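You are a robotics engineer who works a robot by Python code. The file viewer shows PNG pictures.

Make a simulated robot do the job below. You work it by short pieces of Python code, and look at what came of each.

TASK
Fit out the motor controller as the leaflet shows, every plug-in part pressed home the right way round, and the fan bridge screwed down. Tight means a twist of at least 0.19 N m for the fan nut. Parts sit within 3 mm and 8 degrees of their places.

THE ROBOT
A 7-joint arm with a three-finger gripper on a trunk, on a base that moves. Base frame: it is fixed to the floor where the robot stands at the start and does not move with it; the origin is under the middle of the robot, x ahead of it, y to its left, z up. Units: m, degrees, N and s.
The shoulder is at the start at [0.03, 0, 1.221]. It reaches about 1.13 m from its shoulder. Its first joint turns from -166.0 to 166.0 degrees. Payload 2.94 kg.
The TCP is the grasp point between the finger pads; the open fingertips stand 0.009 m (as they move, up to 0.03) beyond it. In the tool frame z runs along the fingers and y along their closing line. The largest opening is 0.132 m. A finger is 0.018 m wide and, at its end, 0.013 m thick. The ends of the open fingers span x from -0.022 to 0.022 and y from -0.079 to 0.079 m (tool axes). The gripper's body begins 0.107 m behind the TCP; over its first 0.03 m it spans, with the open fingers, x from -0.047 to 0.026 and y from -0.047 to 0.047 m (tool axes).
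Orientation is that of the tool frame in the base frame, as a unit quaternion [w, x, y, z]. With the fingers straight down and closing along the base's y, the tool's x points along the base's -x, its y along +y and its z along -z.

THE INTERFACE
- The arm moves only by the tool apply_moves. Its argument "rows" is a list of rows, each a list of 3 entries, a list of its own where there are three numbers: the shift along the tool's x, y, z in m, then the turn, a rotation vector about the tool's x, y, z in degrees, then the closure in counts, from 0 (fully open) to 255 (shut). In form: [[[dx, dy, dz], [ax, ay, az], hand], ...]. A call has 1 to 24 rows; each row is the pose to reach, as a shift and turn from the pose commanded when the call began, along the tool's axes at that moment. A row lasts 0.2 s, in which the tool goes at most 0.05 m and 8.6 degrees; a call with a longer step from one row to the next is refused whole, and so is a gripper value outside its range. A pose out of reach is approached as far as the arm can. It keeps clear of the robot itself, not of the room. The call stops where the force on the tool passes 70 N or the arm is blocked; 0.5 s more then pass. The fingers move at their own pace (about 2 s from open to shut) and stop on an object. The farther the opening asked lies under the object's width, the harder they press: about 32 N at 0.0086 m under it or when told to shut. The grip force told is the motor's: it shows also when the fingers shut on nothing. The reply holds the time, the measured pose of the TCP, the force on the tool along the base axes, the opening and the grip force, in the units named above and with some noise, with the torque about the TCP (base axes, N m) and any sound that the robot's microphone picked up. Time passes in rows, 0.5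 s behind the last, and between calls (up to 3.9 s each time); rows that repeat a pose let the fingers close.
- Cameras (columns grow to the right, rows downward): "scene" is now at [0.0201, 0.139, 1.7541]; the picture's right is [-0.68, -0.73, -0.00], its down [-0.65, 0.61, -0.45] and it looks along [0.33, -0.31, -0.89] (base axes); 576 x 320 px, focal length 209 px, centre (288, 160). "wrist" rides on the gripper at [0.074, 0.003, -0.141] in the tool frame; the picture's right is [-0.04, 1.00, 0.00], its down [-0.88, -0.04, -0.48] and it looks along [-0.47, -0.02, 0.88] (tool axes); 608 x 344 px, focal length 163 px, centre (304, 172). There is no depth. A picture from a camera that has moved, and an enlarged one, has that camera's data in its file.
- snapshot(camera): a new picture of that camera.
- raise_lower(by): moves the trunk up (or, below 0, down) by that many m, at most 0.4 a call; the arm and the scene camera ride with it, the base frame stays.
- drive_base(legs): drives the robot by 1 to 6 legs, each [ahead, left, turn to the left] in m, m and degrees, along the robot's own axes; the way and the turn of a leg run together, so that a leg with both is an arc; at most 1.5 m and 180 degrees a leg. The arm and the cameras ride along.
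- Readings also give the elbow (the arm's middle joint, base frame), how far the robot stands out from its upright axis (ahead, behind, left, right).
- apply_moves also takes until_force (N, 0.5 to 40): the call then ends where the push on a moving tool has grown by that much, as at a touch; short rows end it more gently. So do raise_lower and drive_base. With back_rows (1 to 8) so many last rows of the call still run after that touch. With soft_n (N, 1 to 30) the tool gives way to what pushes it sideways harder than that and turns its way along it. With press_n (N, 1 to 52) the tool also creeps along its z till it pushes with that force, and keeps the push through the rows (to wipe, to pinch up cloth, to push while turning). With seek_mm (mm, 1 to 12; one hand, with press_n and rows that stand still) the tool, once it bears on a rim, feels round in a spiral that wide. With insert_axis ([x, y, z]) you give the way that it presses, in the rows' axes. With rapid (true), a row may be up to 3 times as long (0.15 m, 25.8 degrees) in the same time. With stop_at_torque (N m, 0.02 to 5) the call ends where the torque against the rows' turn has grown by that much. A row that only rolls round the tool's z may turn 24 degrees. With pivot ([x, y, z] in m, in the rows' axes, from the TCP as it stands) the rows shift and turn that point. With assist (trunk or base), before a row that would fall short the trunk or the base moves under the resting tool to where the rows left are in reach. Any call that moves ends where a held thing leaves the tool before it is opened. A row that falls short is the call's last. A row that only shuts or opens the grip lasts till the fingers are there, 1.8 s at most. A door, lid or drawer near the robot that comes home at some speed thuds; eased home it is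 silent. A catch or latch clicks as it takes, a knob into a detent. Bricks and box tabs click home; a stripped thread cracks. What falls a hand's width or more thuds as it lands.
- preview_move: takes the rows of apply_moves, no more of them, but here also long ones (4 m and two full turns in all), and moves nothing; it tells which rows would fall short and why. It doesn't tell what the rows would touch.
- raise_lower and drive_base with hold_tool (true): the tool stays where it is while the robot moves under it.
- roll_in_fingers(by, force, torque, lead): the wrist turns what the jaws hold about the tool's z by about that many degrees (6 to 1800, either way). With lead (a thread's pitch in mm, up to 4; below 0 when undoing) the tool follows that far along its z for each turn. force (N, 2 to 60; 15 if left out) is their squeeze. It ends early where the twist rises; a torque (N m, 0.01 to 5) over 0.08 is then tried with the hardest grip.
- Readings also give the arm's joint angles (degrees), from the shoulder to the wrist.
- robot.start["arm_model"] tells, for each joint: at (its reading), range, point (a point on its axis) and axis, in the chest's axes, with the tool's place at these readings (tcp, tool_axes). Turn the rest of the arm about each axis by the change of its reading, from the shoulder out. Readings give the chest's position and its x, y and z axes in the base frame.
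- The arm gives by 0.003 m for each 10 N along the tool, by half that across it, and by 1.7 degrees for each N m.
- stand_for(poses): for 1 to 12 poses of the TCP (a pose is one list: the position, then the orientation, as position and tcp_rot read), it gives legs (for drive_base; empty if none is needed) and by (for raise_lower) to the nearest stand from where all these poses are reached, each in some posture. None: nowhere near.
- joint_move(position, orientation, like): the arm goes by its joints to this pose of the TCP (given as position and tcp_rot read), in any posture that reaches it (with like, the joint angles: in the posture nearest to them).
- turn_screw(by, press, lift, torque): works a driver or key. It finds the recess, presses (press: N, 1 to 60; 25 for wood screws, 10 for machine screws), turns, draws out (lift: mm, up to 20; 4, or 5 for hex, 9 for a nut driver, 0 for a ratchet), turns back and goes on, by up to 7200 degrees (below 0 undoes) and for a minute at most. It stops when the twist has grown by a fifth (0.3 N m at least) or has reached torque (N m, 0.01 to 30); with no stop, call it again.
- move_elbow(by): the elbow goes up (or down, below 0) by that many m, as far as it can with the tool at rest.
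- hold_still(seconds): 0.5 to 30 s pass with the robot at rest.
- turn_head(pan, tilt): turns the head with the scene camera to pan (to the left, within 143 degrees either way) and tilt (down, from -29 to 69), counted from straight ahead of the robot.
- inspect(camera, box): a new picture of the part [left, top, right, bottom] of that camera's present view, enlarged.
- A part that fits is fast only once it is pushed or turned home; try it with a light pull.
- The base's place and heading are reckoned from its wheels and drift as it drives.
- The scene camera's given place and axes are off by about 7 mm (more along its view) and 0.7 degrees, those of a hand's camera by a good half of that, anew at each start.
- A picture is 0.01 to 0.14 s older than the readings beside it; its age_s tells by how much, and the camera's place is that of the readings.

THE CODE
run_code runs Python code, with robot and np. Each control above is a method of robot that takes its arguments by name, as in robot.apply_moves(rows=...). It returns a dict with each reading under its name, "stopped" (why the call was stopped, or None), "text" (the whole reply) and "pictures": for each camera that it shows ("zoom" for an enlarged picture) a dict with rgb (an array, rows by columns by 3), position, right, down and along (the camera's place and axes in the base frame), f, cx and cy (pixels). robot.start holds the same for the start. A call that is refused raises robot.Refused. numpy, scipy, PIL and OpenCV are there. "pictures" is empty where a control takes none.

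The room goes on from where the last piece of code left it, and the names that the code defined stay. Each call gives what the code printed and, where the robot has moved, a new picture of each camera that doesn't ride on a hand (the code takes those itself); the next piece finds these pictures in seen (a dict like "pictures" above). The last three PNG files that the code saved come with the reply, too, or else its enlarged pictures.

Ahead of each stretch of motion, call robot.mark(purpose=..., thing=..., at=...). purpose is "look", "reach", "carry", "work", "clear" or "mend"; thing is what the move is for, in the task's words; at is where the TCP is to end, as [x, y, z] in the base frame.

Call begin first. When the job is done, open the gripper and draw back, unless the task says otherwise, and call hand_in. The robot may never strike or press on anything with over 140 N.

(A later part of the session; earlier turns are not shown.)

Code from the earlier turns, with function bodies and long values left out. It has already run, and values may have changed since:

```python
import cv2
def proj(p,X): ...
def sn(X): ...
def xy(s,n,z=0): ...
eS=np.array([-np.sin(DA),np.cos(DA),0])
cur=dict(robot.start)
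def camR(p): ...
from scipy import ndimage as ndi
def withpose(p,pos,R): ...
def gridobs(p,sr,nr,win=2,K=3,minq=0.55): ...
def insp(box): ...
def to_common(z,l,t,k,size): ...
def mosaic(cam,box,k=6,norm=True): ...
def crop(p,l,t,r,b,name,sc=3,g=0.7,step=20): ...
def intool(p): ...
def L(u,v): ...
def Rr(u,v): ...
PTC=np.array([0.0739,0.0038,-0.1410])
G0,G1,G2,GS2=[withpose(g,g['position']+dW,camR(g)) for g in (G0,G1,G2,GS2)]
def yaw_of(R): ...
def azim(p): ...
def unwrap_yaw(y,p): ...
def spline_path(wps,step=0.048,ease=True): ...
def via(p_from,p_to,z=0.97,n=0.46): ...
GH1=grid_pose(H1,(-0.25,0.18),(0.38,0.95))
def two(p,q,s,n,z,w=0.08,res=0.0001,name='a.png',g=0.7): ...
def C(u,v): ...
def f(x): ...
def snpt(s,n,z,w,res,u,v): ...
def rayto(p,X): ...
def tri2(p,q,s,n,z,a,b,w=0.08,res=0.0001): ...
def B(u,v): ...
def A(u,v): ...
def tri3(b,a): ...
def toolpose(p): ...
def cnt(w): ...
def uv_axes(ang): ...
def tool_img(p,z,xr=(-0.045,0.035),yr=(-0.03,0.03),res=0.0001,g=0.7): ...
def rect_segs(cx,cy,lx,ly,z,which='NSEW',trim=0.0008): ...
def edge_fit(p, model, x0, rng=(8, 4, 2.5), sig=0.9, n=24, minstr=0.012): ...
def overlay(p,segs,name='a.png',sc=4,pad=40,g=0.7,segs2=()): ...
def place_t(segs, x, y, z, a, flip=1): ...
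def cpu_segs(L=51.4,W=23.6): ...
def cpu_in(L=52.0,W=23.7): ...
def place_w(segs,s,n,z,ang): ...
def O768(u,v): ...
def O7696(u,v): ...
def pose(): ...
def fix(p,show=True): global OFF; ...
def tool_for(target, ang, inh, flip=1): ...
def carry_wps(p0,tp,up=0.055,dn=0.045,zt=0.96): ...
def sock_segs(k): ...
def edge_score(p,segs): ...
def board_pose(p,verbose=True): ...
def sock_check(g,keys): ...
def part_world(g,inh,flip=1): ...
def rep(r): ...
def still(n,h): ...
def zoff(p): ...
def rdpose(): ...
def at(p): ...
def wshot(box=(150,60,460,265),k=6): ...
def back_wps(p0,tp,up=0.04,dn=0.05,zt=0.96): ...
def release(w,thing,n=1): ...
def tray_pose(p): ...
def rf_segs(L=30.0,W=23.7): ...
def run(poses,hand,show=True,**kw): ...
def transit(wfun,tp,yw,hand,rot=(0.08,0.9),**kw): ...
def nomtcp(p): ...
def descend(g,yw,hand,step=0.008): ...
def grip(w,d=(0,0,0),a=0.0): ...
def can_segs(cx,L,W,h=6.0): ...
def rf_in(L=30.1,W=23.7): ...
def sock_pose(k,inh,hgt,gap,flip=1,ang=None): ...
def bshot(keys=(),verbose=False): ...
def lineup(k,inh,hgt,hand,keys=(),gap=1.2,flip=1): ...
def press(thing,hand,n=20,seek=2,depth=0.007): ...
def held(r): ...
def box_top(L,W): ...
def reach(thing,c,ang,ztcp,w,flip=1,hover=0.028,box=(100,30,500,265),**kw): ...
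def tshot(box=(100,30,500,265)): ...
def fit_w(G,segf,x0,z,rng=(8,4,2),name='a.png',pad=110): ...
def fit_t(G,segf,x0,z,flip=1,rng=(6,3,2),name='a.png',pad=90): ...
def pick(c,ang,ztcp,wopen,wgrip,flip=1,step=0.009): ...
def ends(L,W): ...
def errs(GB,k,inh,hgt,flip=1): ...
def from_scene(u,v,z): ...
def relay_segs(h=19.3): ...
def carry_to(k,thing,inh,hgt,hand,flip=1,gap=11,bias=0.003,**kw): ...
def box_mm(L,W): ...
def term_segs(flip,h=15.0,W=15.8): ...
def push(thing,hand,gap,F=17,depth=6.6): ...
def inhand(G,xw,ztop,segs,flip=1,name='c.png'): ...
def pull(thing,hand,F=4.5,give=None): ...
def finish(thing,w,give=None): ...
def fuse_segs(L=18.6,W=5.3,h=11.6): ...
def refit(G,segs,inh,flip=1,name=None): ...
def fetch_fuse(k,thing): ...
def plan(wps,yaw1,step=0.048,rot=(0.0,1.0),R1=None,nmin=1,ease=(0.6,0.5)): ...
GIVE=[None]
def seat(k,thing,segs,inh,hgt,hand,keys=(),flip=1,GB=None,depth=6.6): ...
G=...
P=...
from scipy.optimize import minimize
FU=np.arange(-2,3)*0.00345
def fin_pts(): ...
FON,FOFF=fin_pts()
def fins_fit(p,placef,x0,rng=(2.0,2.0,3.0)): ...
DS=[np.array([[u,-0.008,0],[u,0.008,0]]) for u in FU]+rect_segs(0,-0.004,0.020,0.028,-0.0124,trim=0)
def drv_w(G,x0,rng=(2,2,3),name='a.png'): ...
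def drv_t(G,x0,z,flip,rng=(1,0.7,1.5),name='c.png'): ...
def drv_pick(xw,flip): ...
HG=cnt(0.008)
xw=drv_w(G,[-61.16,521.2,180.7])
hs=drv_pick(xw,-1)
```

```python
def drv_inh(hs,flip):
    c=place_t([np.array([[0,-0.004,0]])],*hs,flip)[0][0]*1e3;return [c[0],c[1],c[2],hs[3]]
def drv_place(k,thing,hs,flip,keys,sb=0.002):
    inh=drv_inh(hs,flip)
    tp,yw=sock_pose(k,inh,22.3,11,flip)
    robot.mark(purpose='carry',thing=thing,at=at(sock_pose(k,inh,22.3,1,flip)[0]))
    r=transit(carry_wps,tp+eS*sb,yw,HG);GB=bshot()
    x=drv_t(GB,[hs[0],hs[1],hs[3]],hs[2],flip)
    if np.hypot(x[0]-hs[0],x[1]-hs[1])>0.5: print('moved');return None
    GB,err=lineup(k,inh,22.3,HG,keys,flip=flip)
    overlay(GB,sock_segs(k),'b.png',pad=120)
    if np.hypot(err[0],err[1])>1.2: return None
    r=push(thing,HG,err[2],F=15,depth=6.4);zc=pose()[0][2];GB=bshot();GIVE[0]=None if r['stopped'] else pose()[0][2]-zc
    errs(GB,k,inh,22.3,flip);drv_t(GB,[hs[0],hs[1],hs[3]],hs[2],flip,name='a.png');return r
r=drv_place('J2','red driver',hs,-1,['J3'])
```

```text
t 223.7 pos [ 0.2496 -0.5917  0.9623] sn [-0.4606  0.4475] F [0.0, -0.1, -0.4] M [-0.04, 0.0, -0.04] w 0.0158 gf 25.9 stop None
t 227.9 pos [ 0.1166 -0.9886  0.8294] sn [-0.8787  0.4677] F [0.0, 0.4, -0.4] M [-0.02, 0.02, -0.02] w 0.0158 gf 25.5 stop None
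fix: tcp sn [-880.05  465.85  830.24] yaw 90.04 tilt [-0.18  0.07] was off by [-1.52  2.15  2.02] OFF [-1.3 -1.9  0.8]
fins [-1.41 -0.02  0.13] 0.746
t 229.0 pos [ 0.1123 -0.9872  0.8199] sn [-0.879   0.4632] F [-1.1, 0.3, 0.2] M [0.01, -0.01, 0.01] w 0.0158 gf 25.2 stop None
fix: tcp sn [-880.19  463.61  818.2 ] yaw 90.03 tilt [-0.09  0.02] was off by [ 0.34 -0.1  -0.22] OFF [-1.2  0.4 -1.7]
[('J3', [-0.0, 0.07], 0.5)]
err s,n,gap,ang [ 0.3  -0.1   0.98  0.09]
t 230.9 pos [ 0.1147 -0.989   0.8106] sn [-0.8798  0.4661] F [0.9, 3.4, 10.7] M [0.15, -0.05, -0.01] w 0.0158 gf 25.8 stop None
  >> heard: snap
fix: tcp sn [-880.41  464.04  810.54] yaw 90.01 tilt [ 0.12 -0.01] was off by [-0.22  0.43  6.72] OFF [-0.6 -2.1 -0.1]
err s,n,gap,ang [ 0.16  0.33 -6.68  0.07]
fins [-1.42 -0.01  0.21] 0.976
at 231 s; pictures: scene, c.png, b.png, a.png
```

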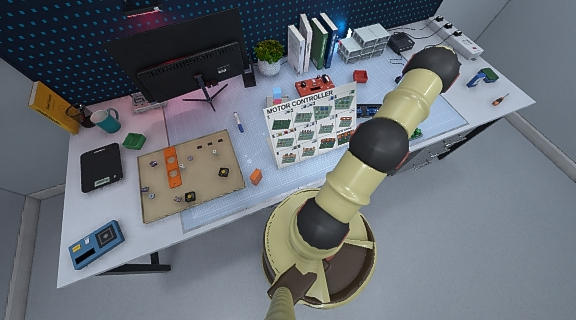

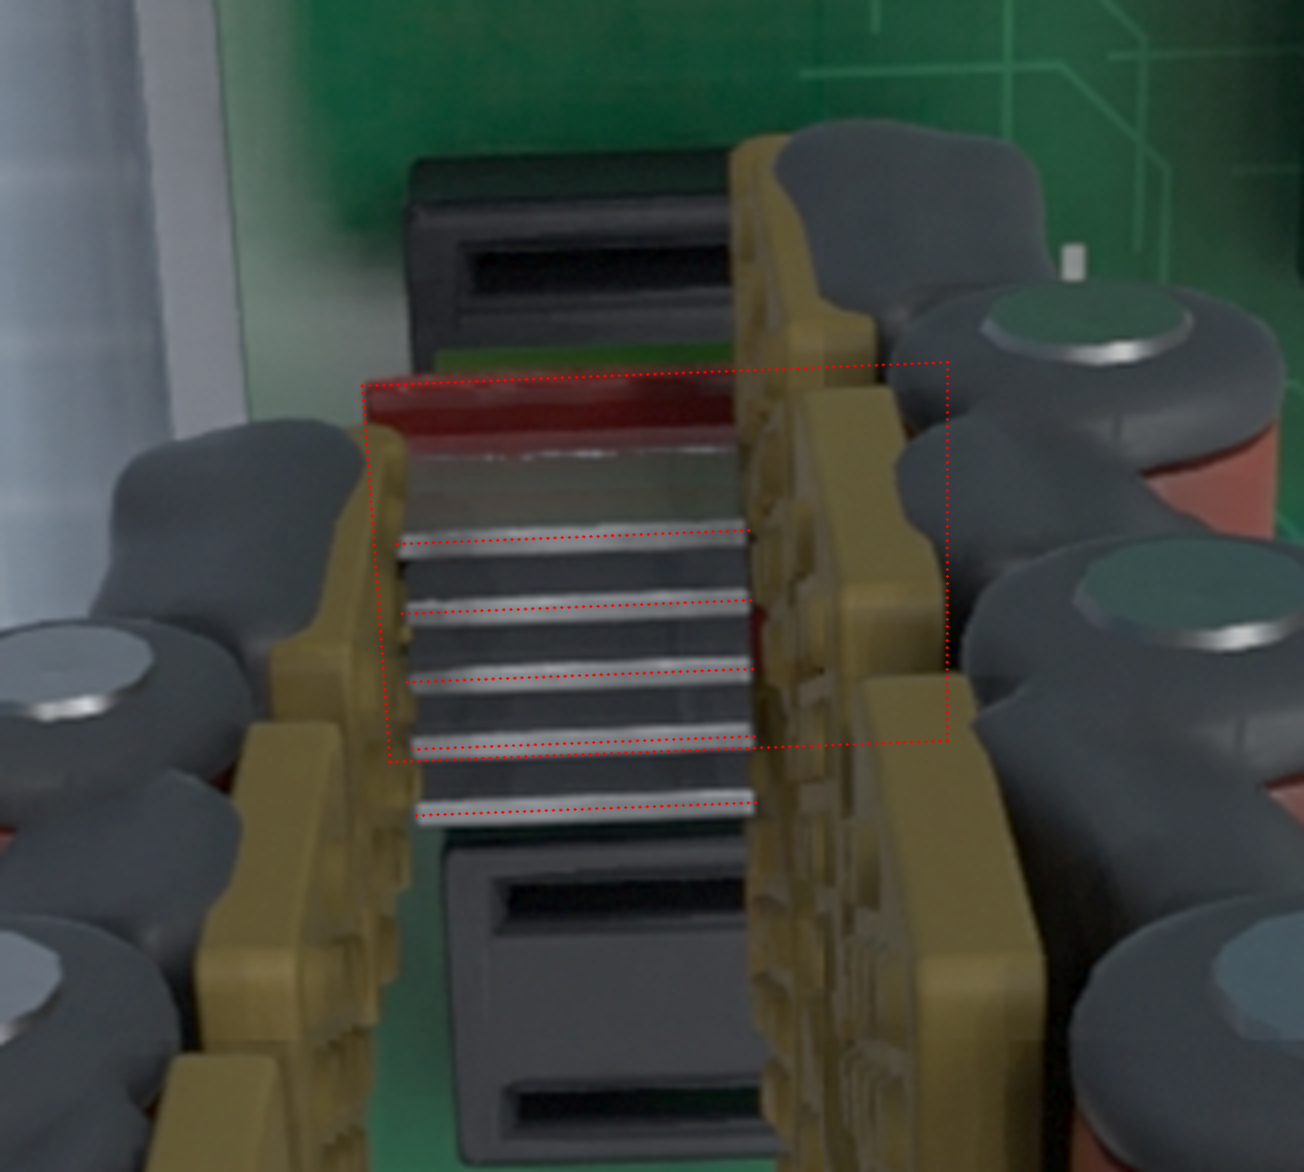

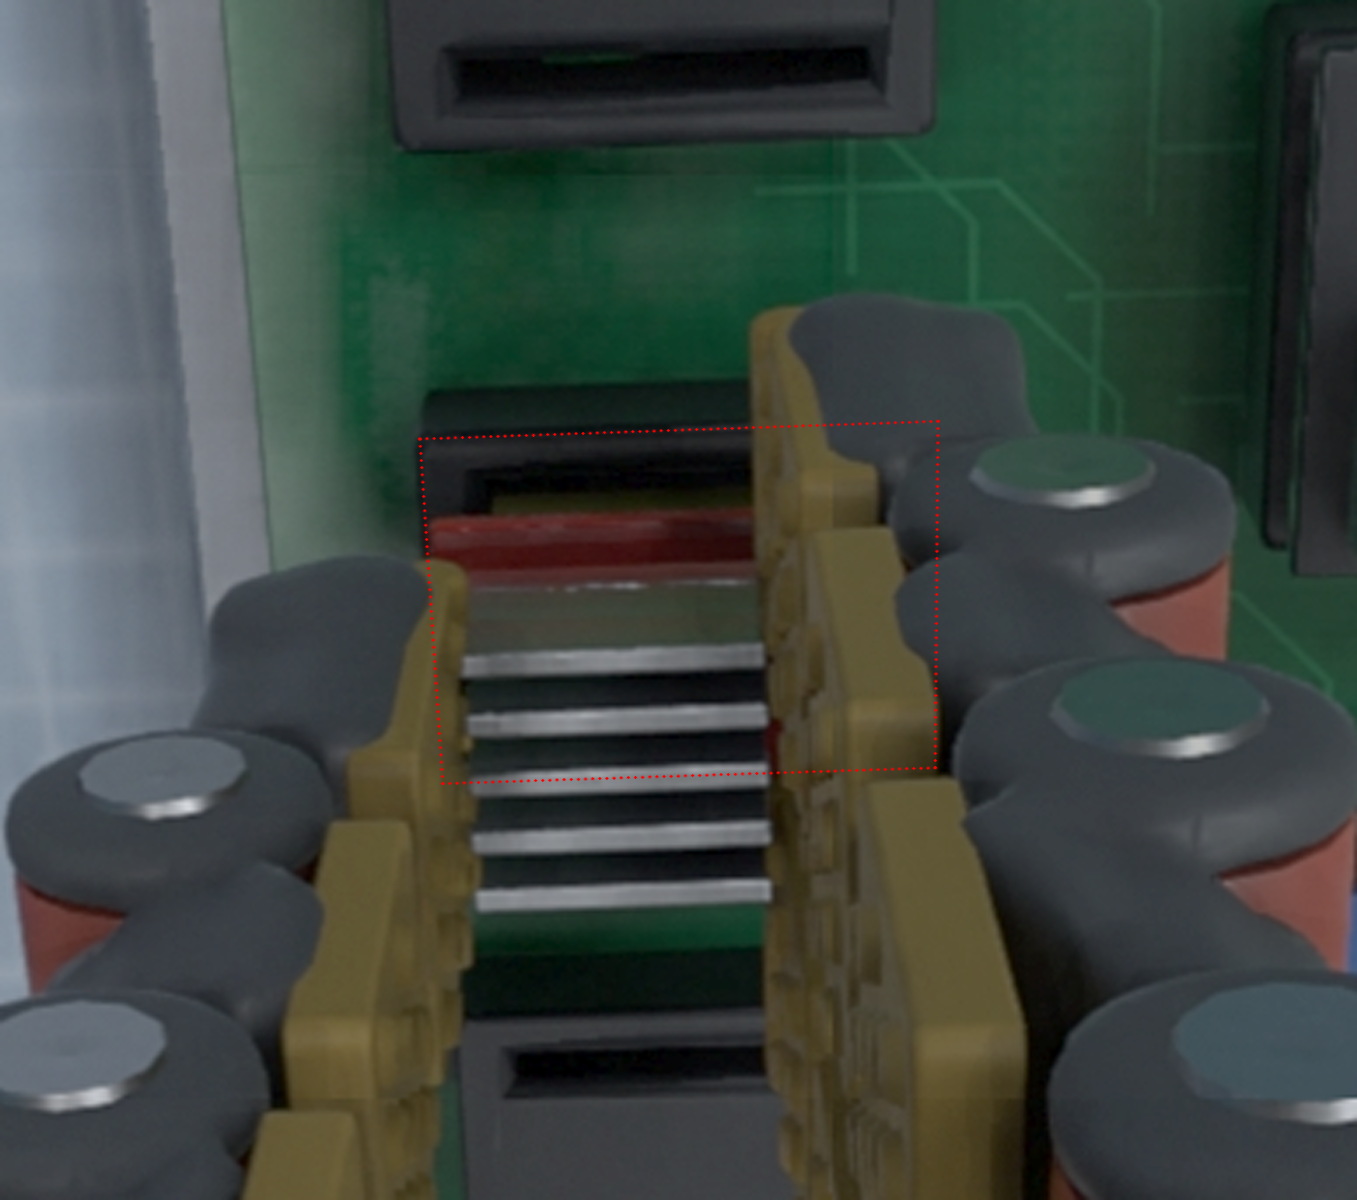

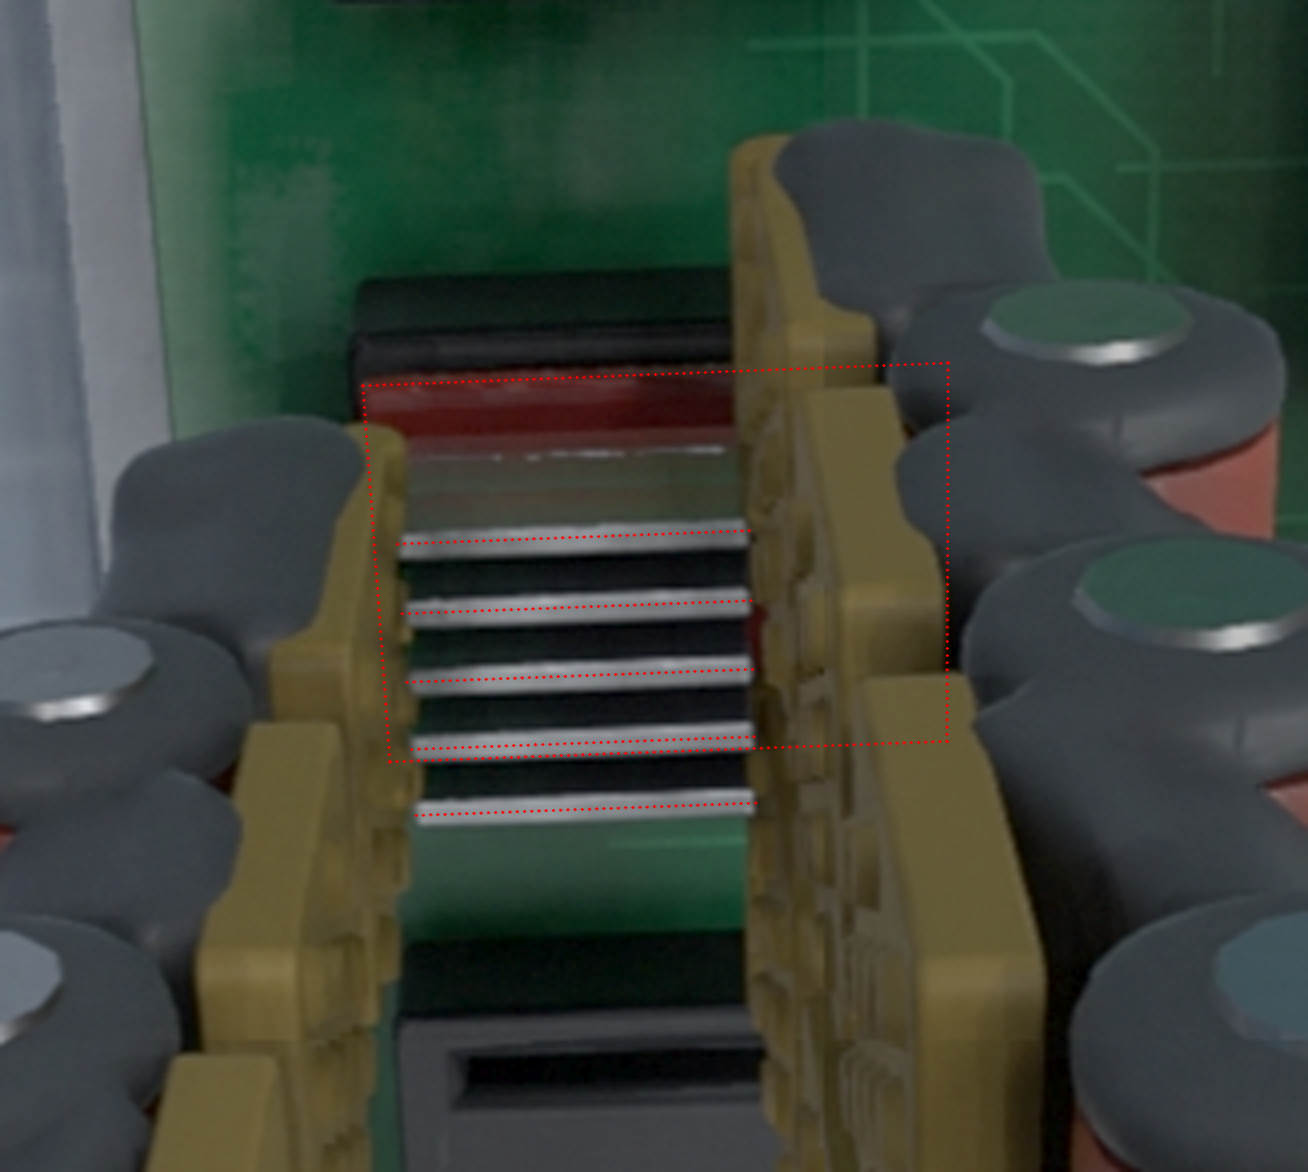

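```python
DR={'red2':drv_w(GS2,[204.1,462.9,-126],name=None,rng=(1.4,1.4,4.5)),'p1':drv_w(GS2,[291,679,109.5],name=None,rng=(1.4,1.4,4.5)),'p2':drv_w(GS2,[330.2,562.6,-101.7],name=None,rng=(1.4,1.4,4.5))}
def tshot(box=(100,30,500,265)):
    H=wshot(box)
    pr=(H['tcp']+nomtcp(H))/2;H=withpose(H,pr+H['R']@PTC,camR(H))
    try:
        ob=gridobs(H,(-0.25,0.2),(0.36,0.95))
        if len(ob)<150: raise ValueError('few points %d'%len(ob))
        G=tray_pose(H);d=toolpose(G)[0]-pr
        if np.linalg.norm(d)>0.0035: print('grid fit rejected',d);G=H
    except Exception as e: print('no grid',e);G=H
    fix(G);return G
if finish('red driver',0.024,give=GIVE[0]):
    G=reach('red driver',DR['red2'][:2],DR['red2'][2],798.6,0.026,flip=-1,hover=0.024,up=0.055)
    xw=drv_w(G,DR['red2'],rng=(2.4,2.4,4.5))
```

```text
fins [ 204.33  462.52 -125.79] 0.179
fins [290.55 679.23 110.27] 0.115
fins [ 330.4   562.58 -101.29] 0.157
t 231.6 pos [ 0.1146 -0.9889  0.8106] sn [-0.8797  0.466 ] F [2.4, -1.8, -4.0] M [-0.03, -0.11, 0.06] w 0.0158 gf 25.0 stop None
t 232.9 pos [ 0.1142 -0.9865  0.8108] sn [-0.8776  0.4647] F [-0.1, 0.1, 0.5] M [0.0, 0.0, 0.03] w 0.0241 gf 0.1 stop None
  >> mean force: [1.1, -0.45, -0.98]
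t 236.3 pos [ 0.3155 -0.4765  0.9614] sn [-0.3293  0.467 ] F [-0.3, -0.3, 0.7] M [0.03, 0.0, -0.02] w 0.0264 gf 0.1 stop None
t 240.1 pos [0.4991 0.0258 0.8228] sn [0.2053 0.4556] F [-1.0, -0.2, 0.1] M [-0.01, -0.03, 0.0] w 0.0264 gf 0.0 stop None
n 377 mad 0.101 dpos mm [ 0.0489  1.2555 -0.562 ] drot(cam) deg [ 0.0454  0.0934 -0.1184] sd [0.2015 0.1173 0.4068]
fix: tcp sn [204.74 459.26 822.24] yaw -35.37 tilt [-0.41 -0.08] was off by [ 2.41 -2.26 -2.36] OFF [-0.6  3.6 -0.6]
fins [ 204.15  462.5  -126.99] 0.752
at 240 s; pictures: scene, a.png
```

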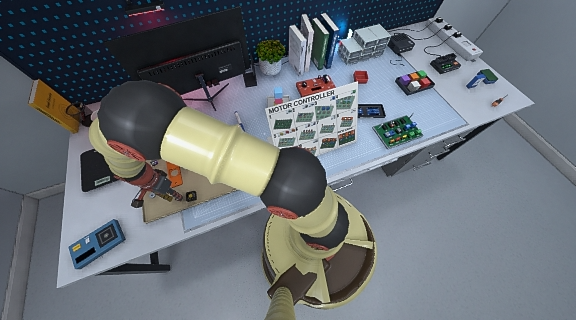

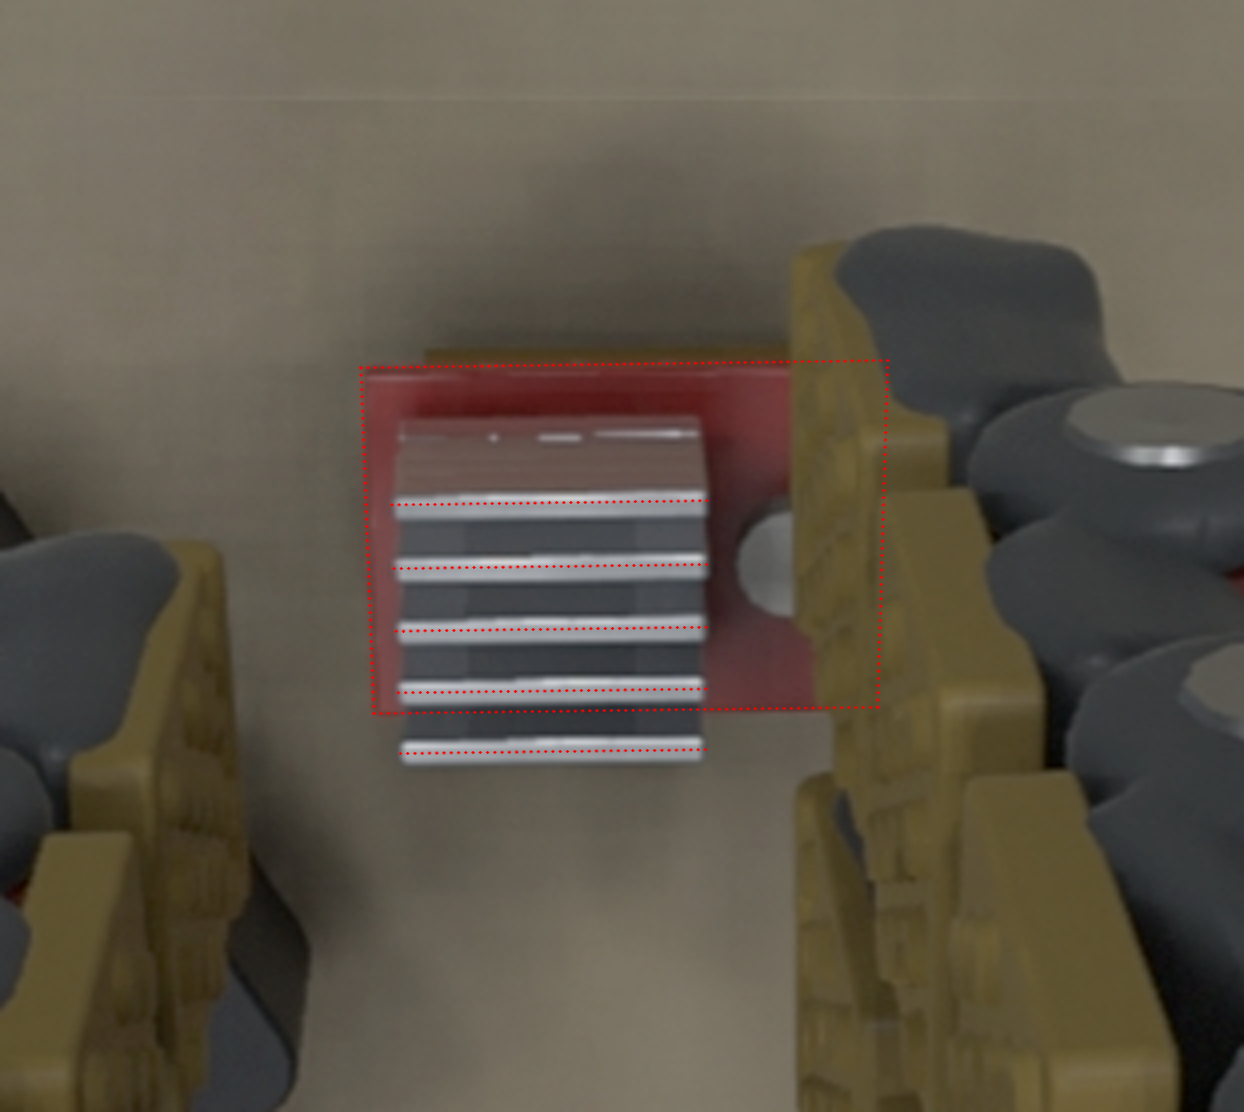

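```python
hs=drv_pick(xw,-1);print(hs)
if 0.014<cur['gripper_width']<0.018 and abs(hs[3])<1.5: r=drv_place('J3','red driver',hs,-1,['J4'])
```

```text
t 242.5 pos [0.5012 0.0239 0.7988] sn [0.2043 0.4583] F [0.1, -0.2, 0.5] M [0.0, 0.01, 0.0] w 0.0161 gf 25.7 stop None
  >> mean force: [-0.2, 0.31, -0.12]
n 270 mad 0.101 dpos mm [-0.032   1.4434 -0.2207] drot(cam) deg [-0.0835 -0.0677 -0.1346] sd [0.3709 0.1876 0.5112]
fix: tcp sn [202.96 461.86 798.1 ] yaw -37.28 tilt [-0.03  0.  ] was off by [-1.2  -0.64 -0.5 ] OFF [-1.4  3.6 -0.7]
predicted [ 0.222   1.353  23.4977]
fins [-0.08 -0.11 -0.01] 0.758
[np.float64(-0.08104334053959508), np.float64(-0.1076275939595821), np.float64(23.497654896376787), np.float64(-0.011396744508969294)]
t 246.6 pos [ 0.2899 -0.5271  0.9624] sn [-0.3858  0.4616] F [-0.3, 0.1, 0.3] M [0.0, 0.0, -0.04] w 0.0161 gf 26.0 stop None
t 249.9 pos [ 0.1025 -1.0231  0.8306] sn [-0.916   0.4671] F [-0.2, -0.7, -0.1] M [0.04, -0.02, 0.03] w 0.0161 gf 26.2 stop None
fix: tcp sn [-917.89  465.83  830.82] yaw 89.62 tilt [-0.01 -0.01] was off by [-2.57  2.44  3.62] OFF [-1.9 -1.3  0.2]
fins [-0.36 -0.02  0.01] 0.764
t 250.9 pos [ 0.1    -1.0222  0.8176] sn [-0.916   0.4645] F [-0.7, -1.6, 1.4] M [-0.05, 0.07, 0.0] w 0.0161 gf 26.1 stop None
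fix: tcp sn [-917.65  463.25  817.79] yaw 89.62 tilt [-0.11 -0.02] was off by [-0.33 -0.14  0.4 ] OFF [-1.6 -1.2  0.2]
[('J4', [0.01, 0.37], 0.46)]
err s,n,gap,ang [-0.39 -0.14  1.6   0.13]
t 253.5 pos [ 0.1007 -1.0238  0.8112] sn [-0.9173  0.4657] F [0.5, -1.9, 1.0] M [0.01, -0.09, 0.02] w 0.0161 gf 26.0 stop stopped in row 9: the force on the tool changed by as much as was asked; the commanded pose now lies on the row's line, as far along as the tool got
  >> heard: snap | stopped in row 9: the force on the tool changed by as much as was asked; the commanded pose now lies on the row's line, as far along as the tool got
fix: tcp sn [-917.88  463.76  810.72] yaw 89.66 tilt [0.11 0.12] was off by [-0.07 -0.16 -0.66] OFF [-0.6 -2.  -0.5]
err s,n,gap,ang [-0.53  0.42 -5.48  0.17]
fins [-0.39 -0.01  0.17] 0.929
at 253 s; pictures: scene, c.png, b.png, a.png
```

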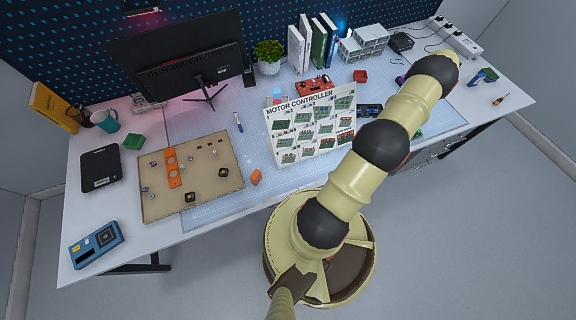

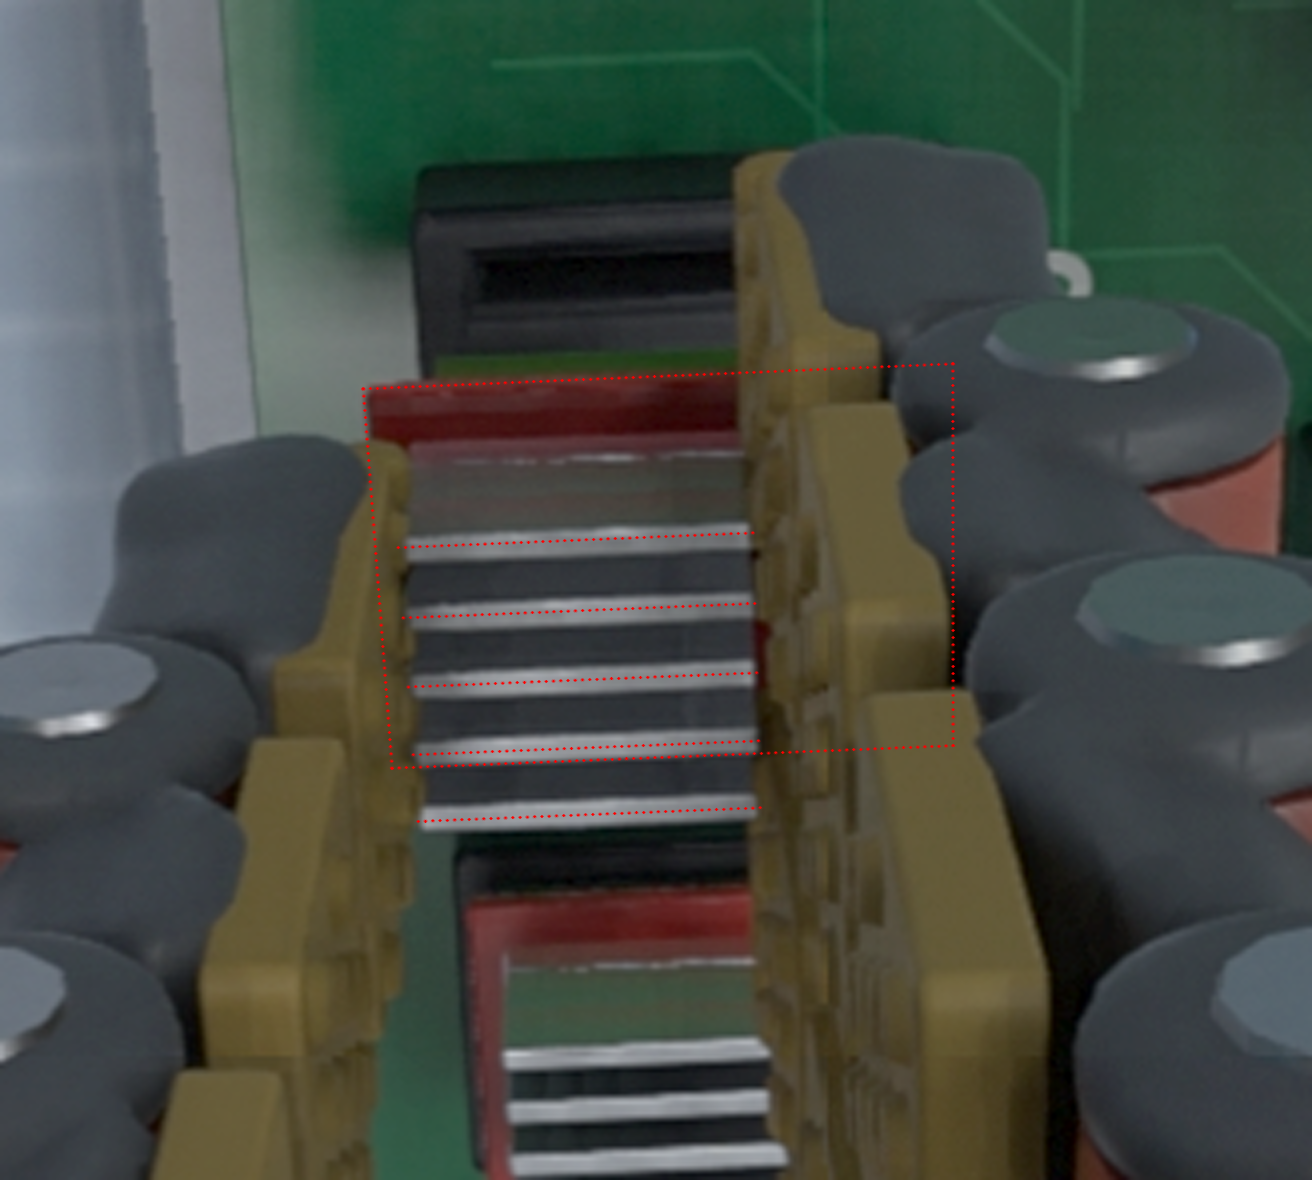

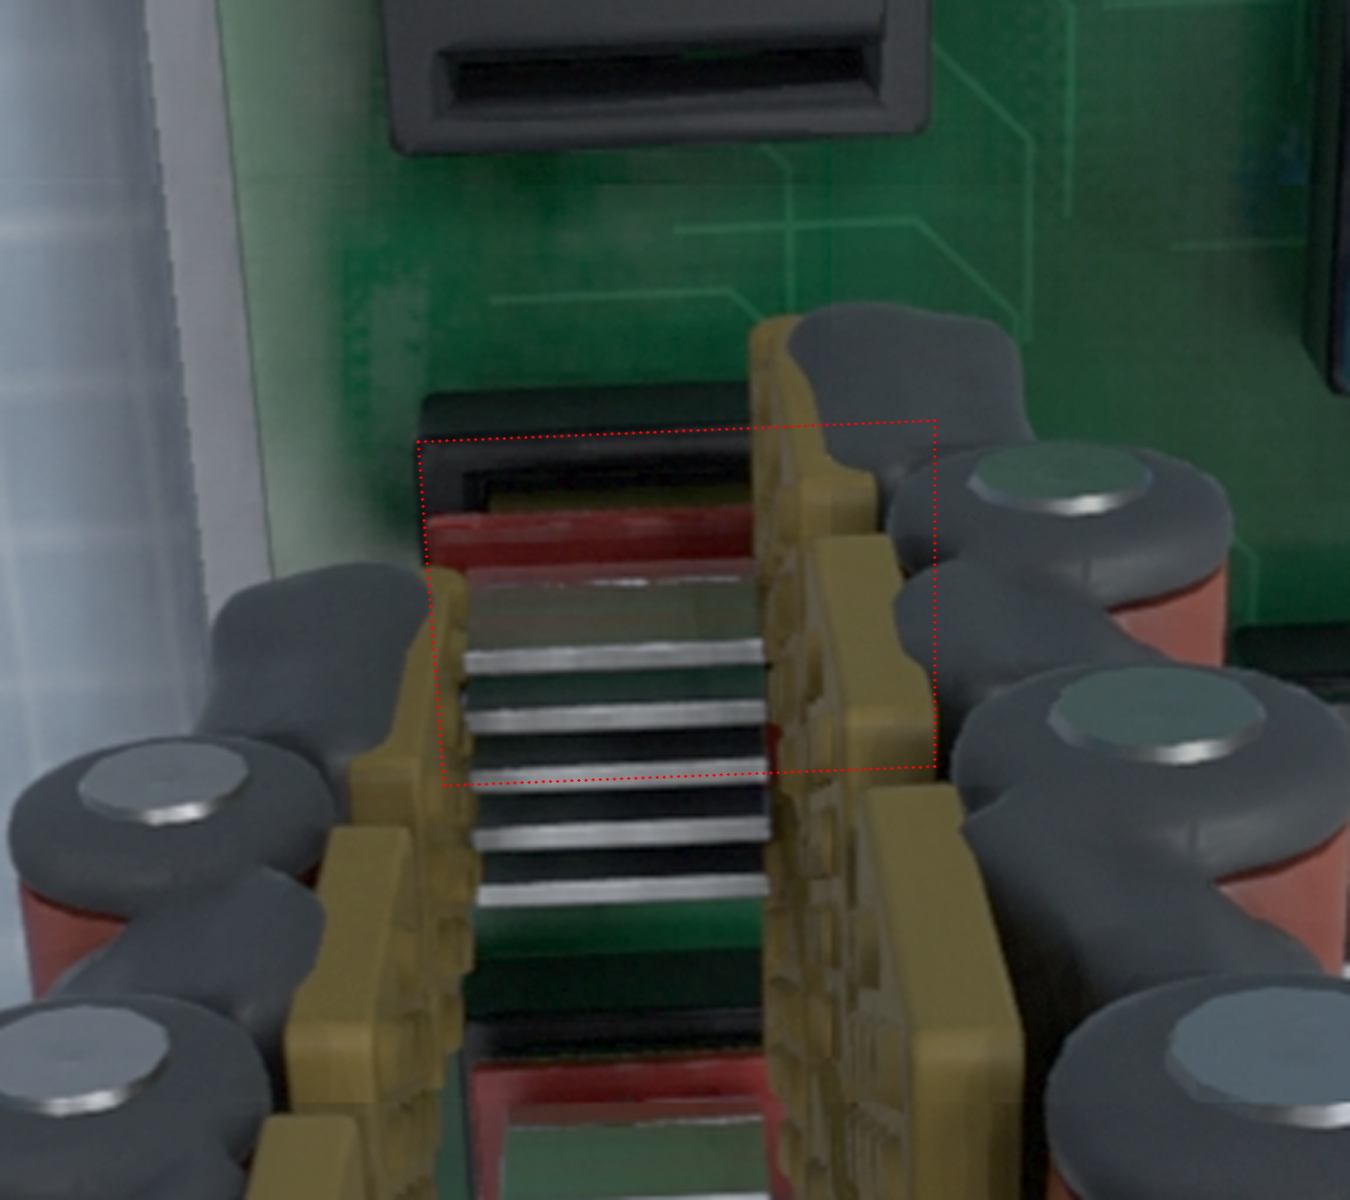

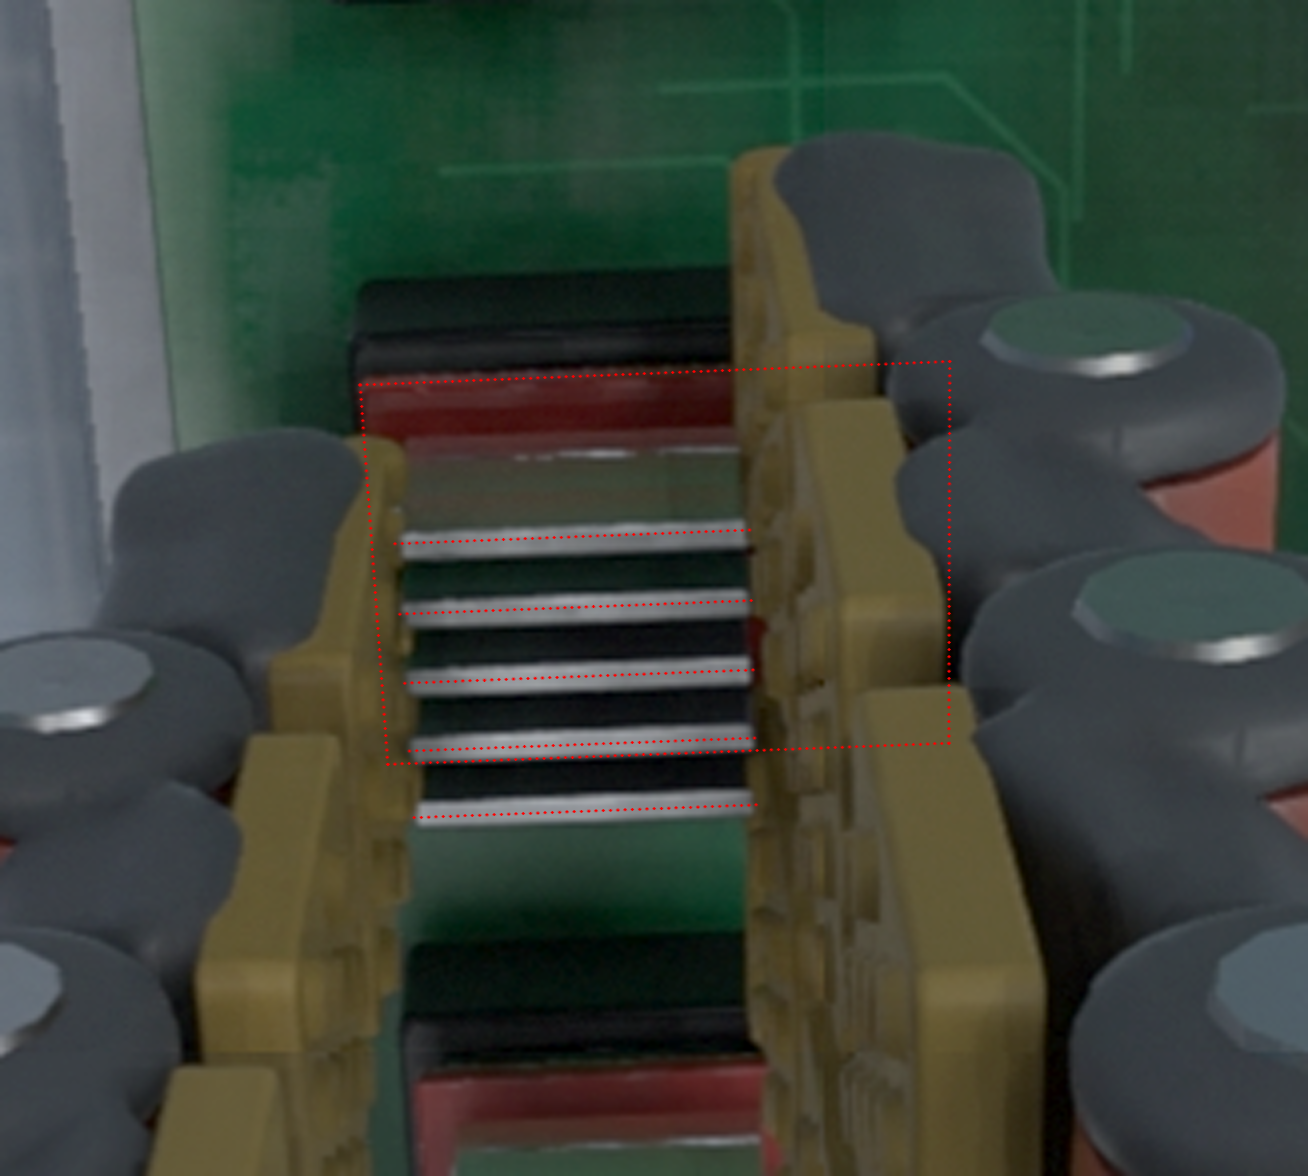

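```python
if finish('red driver',0.024,give=GIVE[0]):
    G=reach('purple driver',DR['p2'][:2],DR['p2'][2],798.6,0.026,flip=-1,hover=0.024,up=0.055)
    xw=drv_w(G,DR['p2'],rng=(3,3,3))
```

```text
t 254.1 pos [ 0.1006 -1.0235  0.8113] sn [-0.917   0.4655] F [3.3, -4.6, -4.8] M [-0.18, -0.14, 0.02] w 0.0161 gf 26.1 stop None
t 256.7 pos [ 0.1013 -1.023   0.8113] sn [-0.9163  0.466 ] F [-0.2, -0.1, 0.4] M [0.02, -0.01, 0.0] w 0.0241 gf 0.1 stop None
  >> mean force: [-0.01, 0.0, 0.21]
t 261.1 pos [ 0.3341 -0.4335  0.958 ] sn [-0.2825  0.4687] F [0.0, 0.2, -0.2] M [0.01, -0.01, 0.0] w 0.0263 gf 0.0 stop None
t 265.5 pos [0.6395 0.1088 0.8222] sn [0.3337 0.5563] F [-0.1, 0.2, 0.7] M [0.04, -0.01, 0.01] w 0.0263 gf 0.1 stop None
no grid few points 2
fix: tcp sn [330.68 560.68 820.89] yaw -10.97 tilt [-0.22  0.13] was off by [ 2.28 -0.9  -3.71] OFF [-3.   4.4 -1.3]
fins [ 328.34  562.44 -101.81] 0.531
at 266 s; pictures: scene, a.png
```

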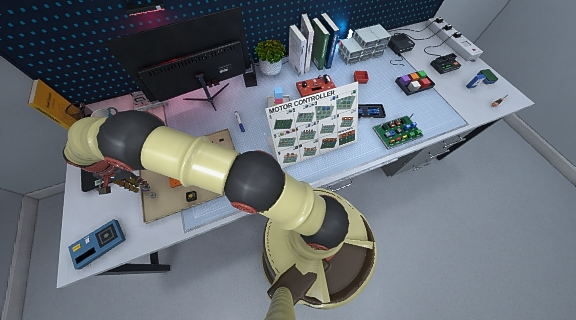

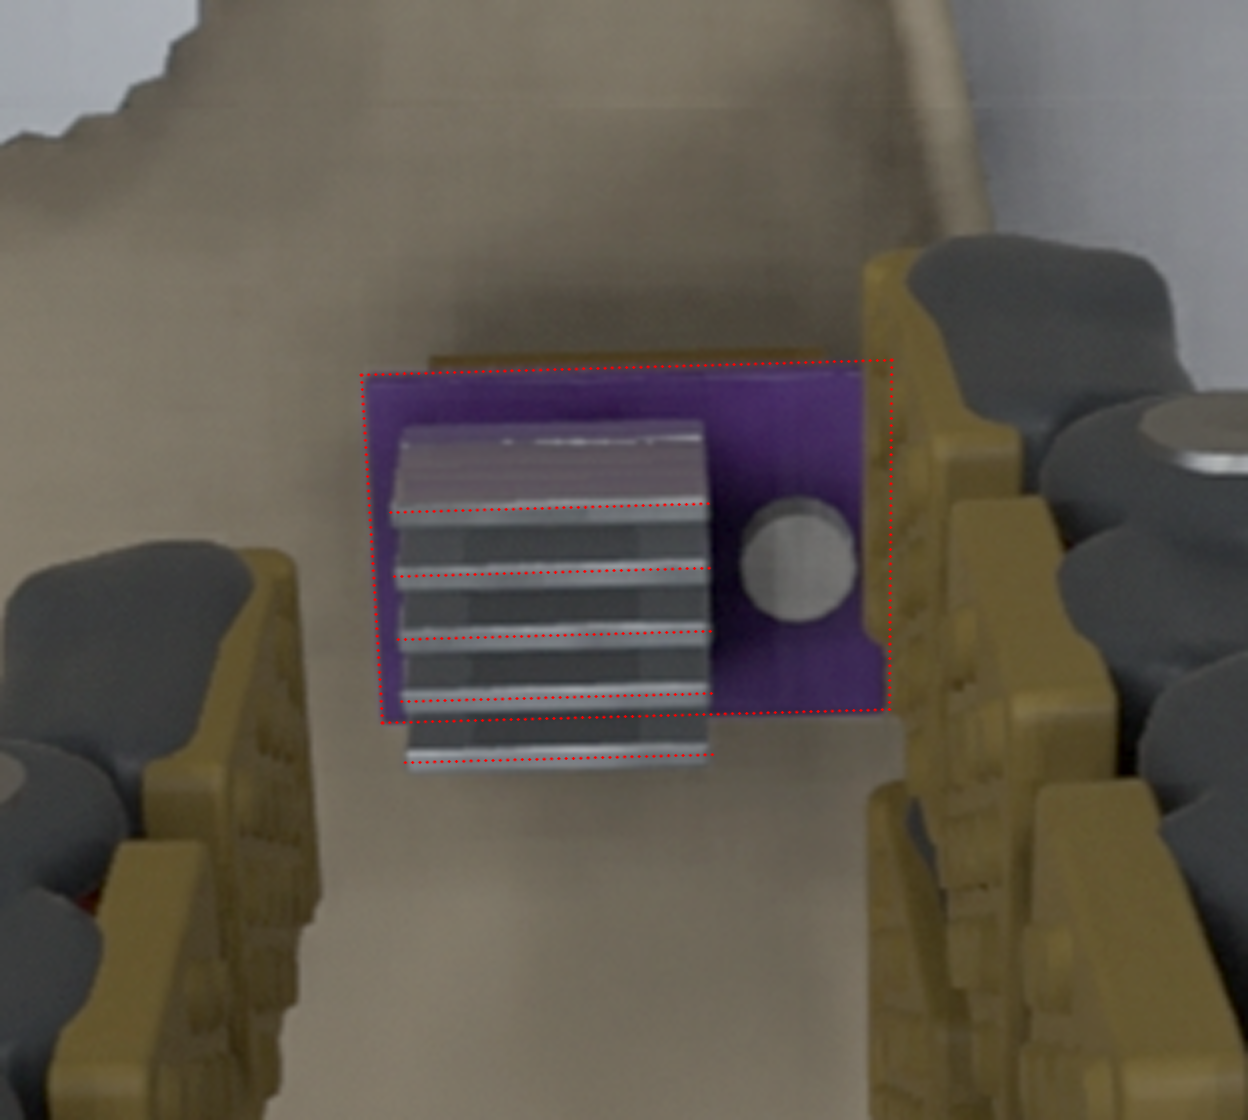

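```python
def zoff(p):
    s=min(sn(p)[0],0.2);f=(s+0.89)/0.94;return xy(-0.0006+f*(-0.0008),-0.0016+f*0.0047,-0.0001-f*0.0001)
G=tshot();xw=drv_w(G,DR['p2'],rng=(3,3,3),name=None)
def drv_pick(xw,flip):
    G=pick(xw[:2],xw[2],798.6,0.026,0.008,flip=flip,step=0.008)
    pt,Rt=toolpose(G);q=Rt.T@(xy(xw[0]*1e-3,xw[1]*1e-3,0.7746)-pt)*1e3;print('predicted',q)
    x=drv_t(G,[q[0],0,0],q[2],flip,rng=(2,0.7,1.5))
    return [x[0],x[1],q[2],x[2]]
hs=drv_pick(xw,-1);print(hs)
if 0.014<cur['gripper_width']<0.018 and abs(hs[3])<1.5: r=drv_place('J4','purple driver',hs,-1,[],sb=0.004)
```

```text
no grid few points 4
fix: tcp sn [331.93 559.87 821.61] yaw -10.97 tilt [-0.22  0.13] was off by [ 1.25 -0.81  0.72] OFF [-1.7  3.6 -0.6]
fins [ 329.54  561.93 -101.8 ] 0.543
t 268.0 pos [0.6387 0.1067 0.7983] sn [0.3314 0.5563] F [0.5, -0.3, 0.4] M [0.01, -0.03, 0.0] w 0.0158 gf 25.5 stop None
  >> mean force: [-0.02, 0.14, -0.03]
no grid few points 0
fix: tcp sn [330.04 560.05 798.26] yaw -11.94 tilt [ 0.1  -0.24] was off by [ 0.5  -1.87 -0.34] OFF [-1.4  3.7 -0. ]
predicted [-2.0413 -0.1194 23.6535]
fins [-0.9  -0.11  0.12] 0.422
[np.float64(-0.9035902312113628), np.float64(-0.10506771241394175), np.float64(23.653467755527522), np.float64(0.11996455195522934)]
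t 272.3 pos [ 0.3147 -0.4598  0.9618] sn [-0.3141  0.4602] F [-0.4, 0.8, -0.2] M [0.01, -0.03, 0.01] w 0.0158 gf 26.0 stop None
t 276.7 pos [ 0.0896 -1.056   0.8338] sn [-0.9513  0.4671] F [-0.2, 0.0, 0.3] M [0.0, -0.02, 0.03] w 0.0158 gf 25.5 stop None
fix: tcp sn [-953.08  464.75  833.63] yaw 89.76 tilt [-0.    0.04] was off by [-0.94  1.66  6.28] OFF [-1.8 -2.3 -0.2]
fins [-1.15  0.01  0.17] 0.733
t 277.8 pos [ 0.0859 -1.0592  0.8186] sn [-0.9556  0.4648] F [-0.5, -1.2, 1.1] M [-0.01, 0.06, -0.03] w 0.0158 gf 26.3 stop None
fix: tcp sn [-956.51  463.27  817.69] yaw 89.76 tilt [-0.14  0.03] was off by [-0.37  0.18  0.14] OFF [-0.9 -1.5 -0.9]
err s,n,gap,ang [-0.44  0.19  1.34  0.14]
t 280.4 pos [ 0.0866 -1.06    0.8115] sn [-0.9561  0.4657] F [-1.5, 0.7, 4.0] M [0.09, -0.02, -0.03] w 0.0158 gf 25.8 stop stopped in row 9: the force on the tool changed by as much as was asked; the commanded pose now lies on the row's line, as far along as the tool got
  >> heard: snap | stopped in row 9: the force on the tool changed by as much as was asked; the commanded pose now lies on the row's line, as far along as the tool got
fix: tcp sn [-956.77  463.73  810.67] yaw 89.78 tilt [ 0.13 -0.18] was off by [-0.09 -0.07 -0.73] OFF [-0.6 -2.  -0.8]
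err s,n,gap,ang [-0.59  0.57 -5.67  0.16]
fins [-1.19 -0.    0.2 ] 0.978
at 280 s; pictures: scene, c.png, b.png, a.png
```

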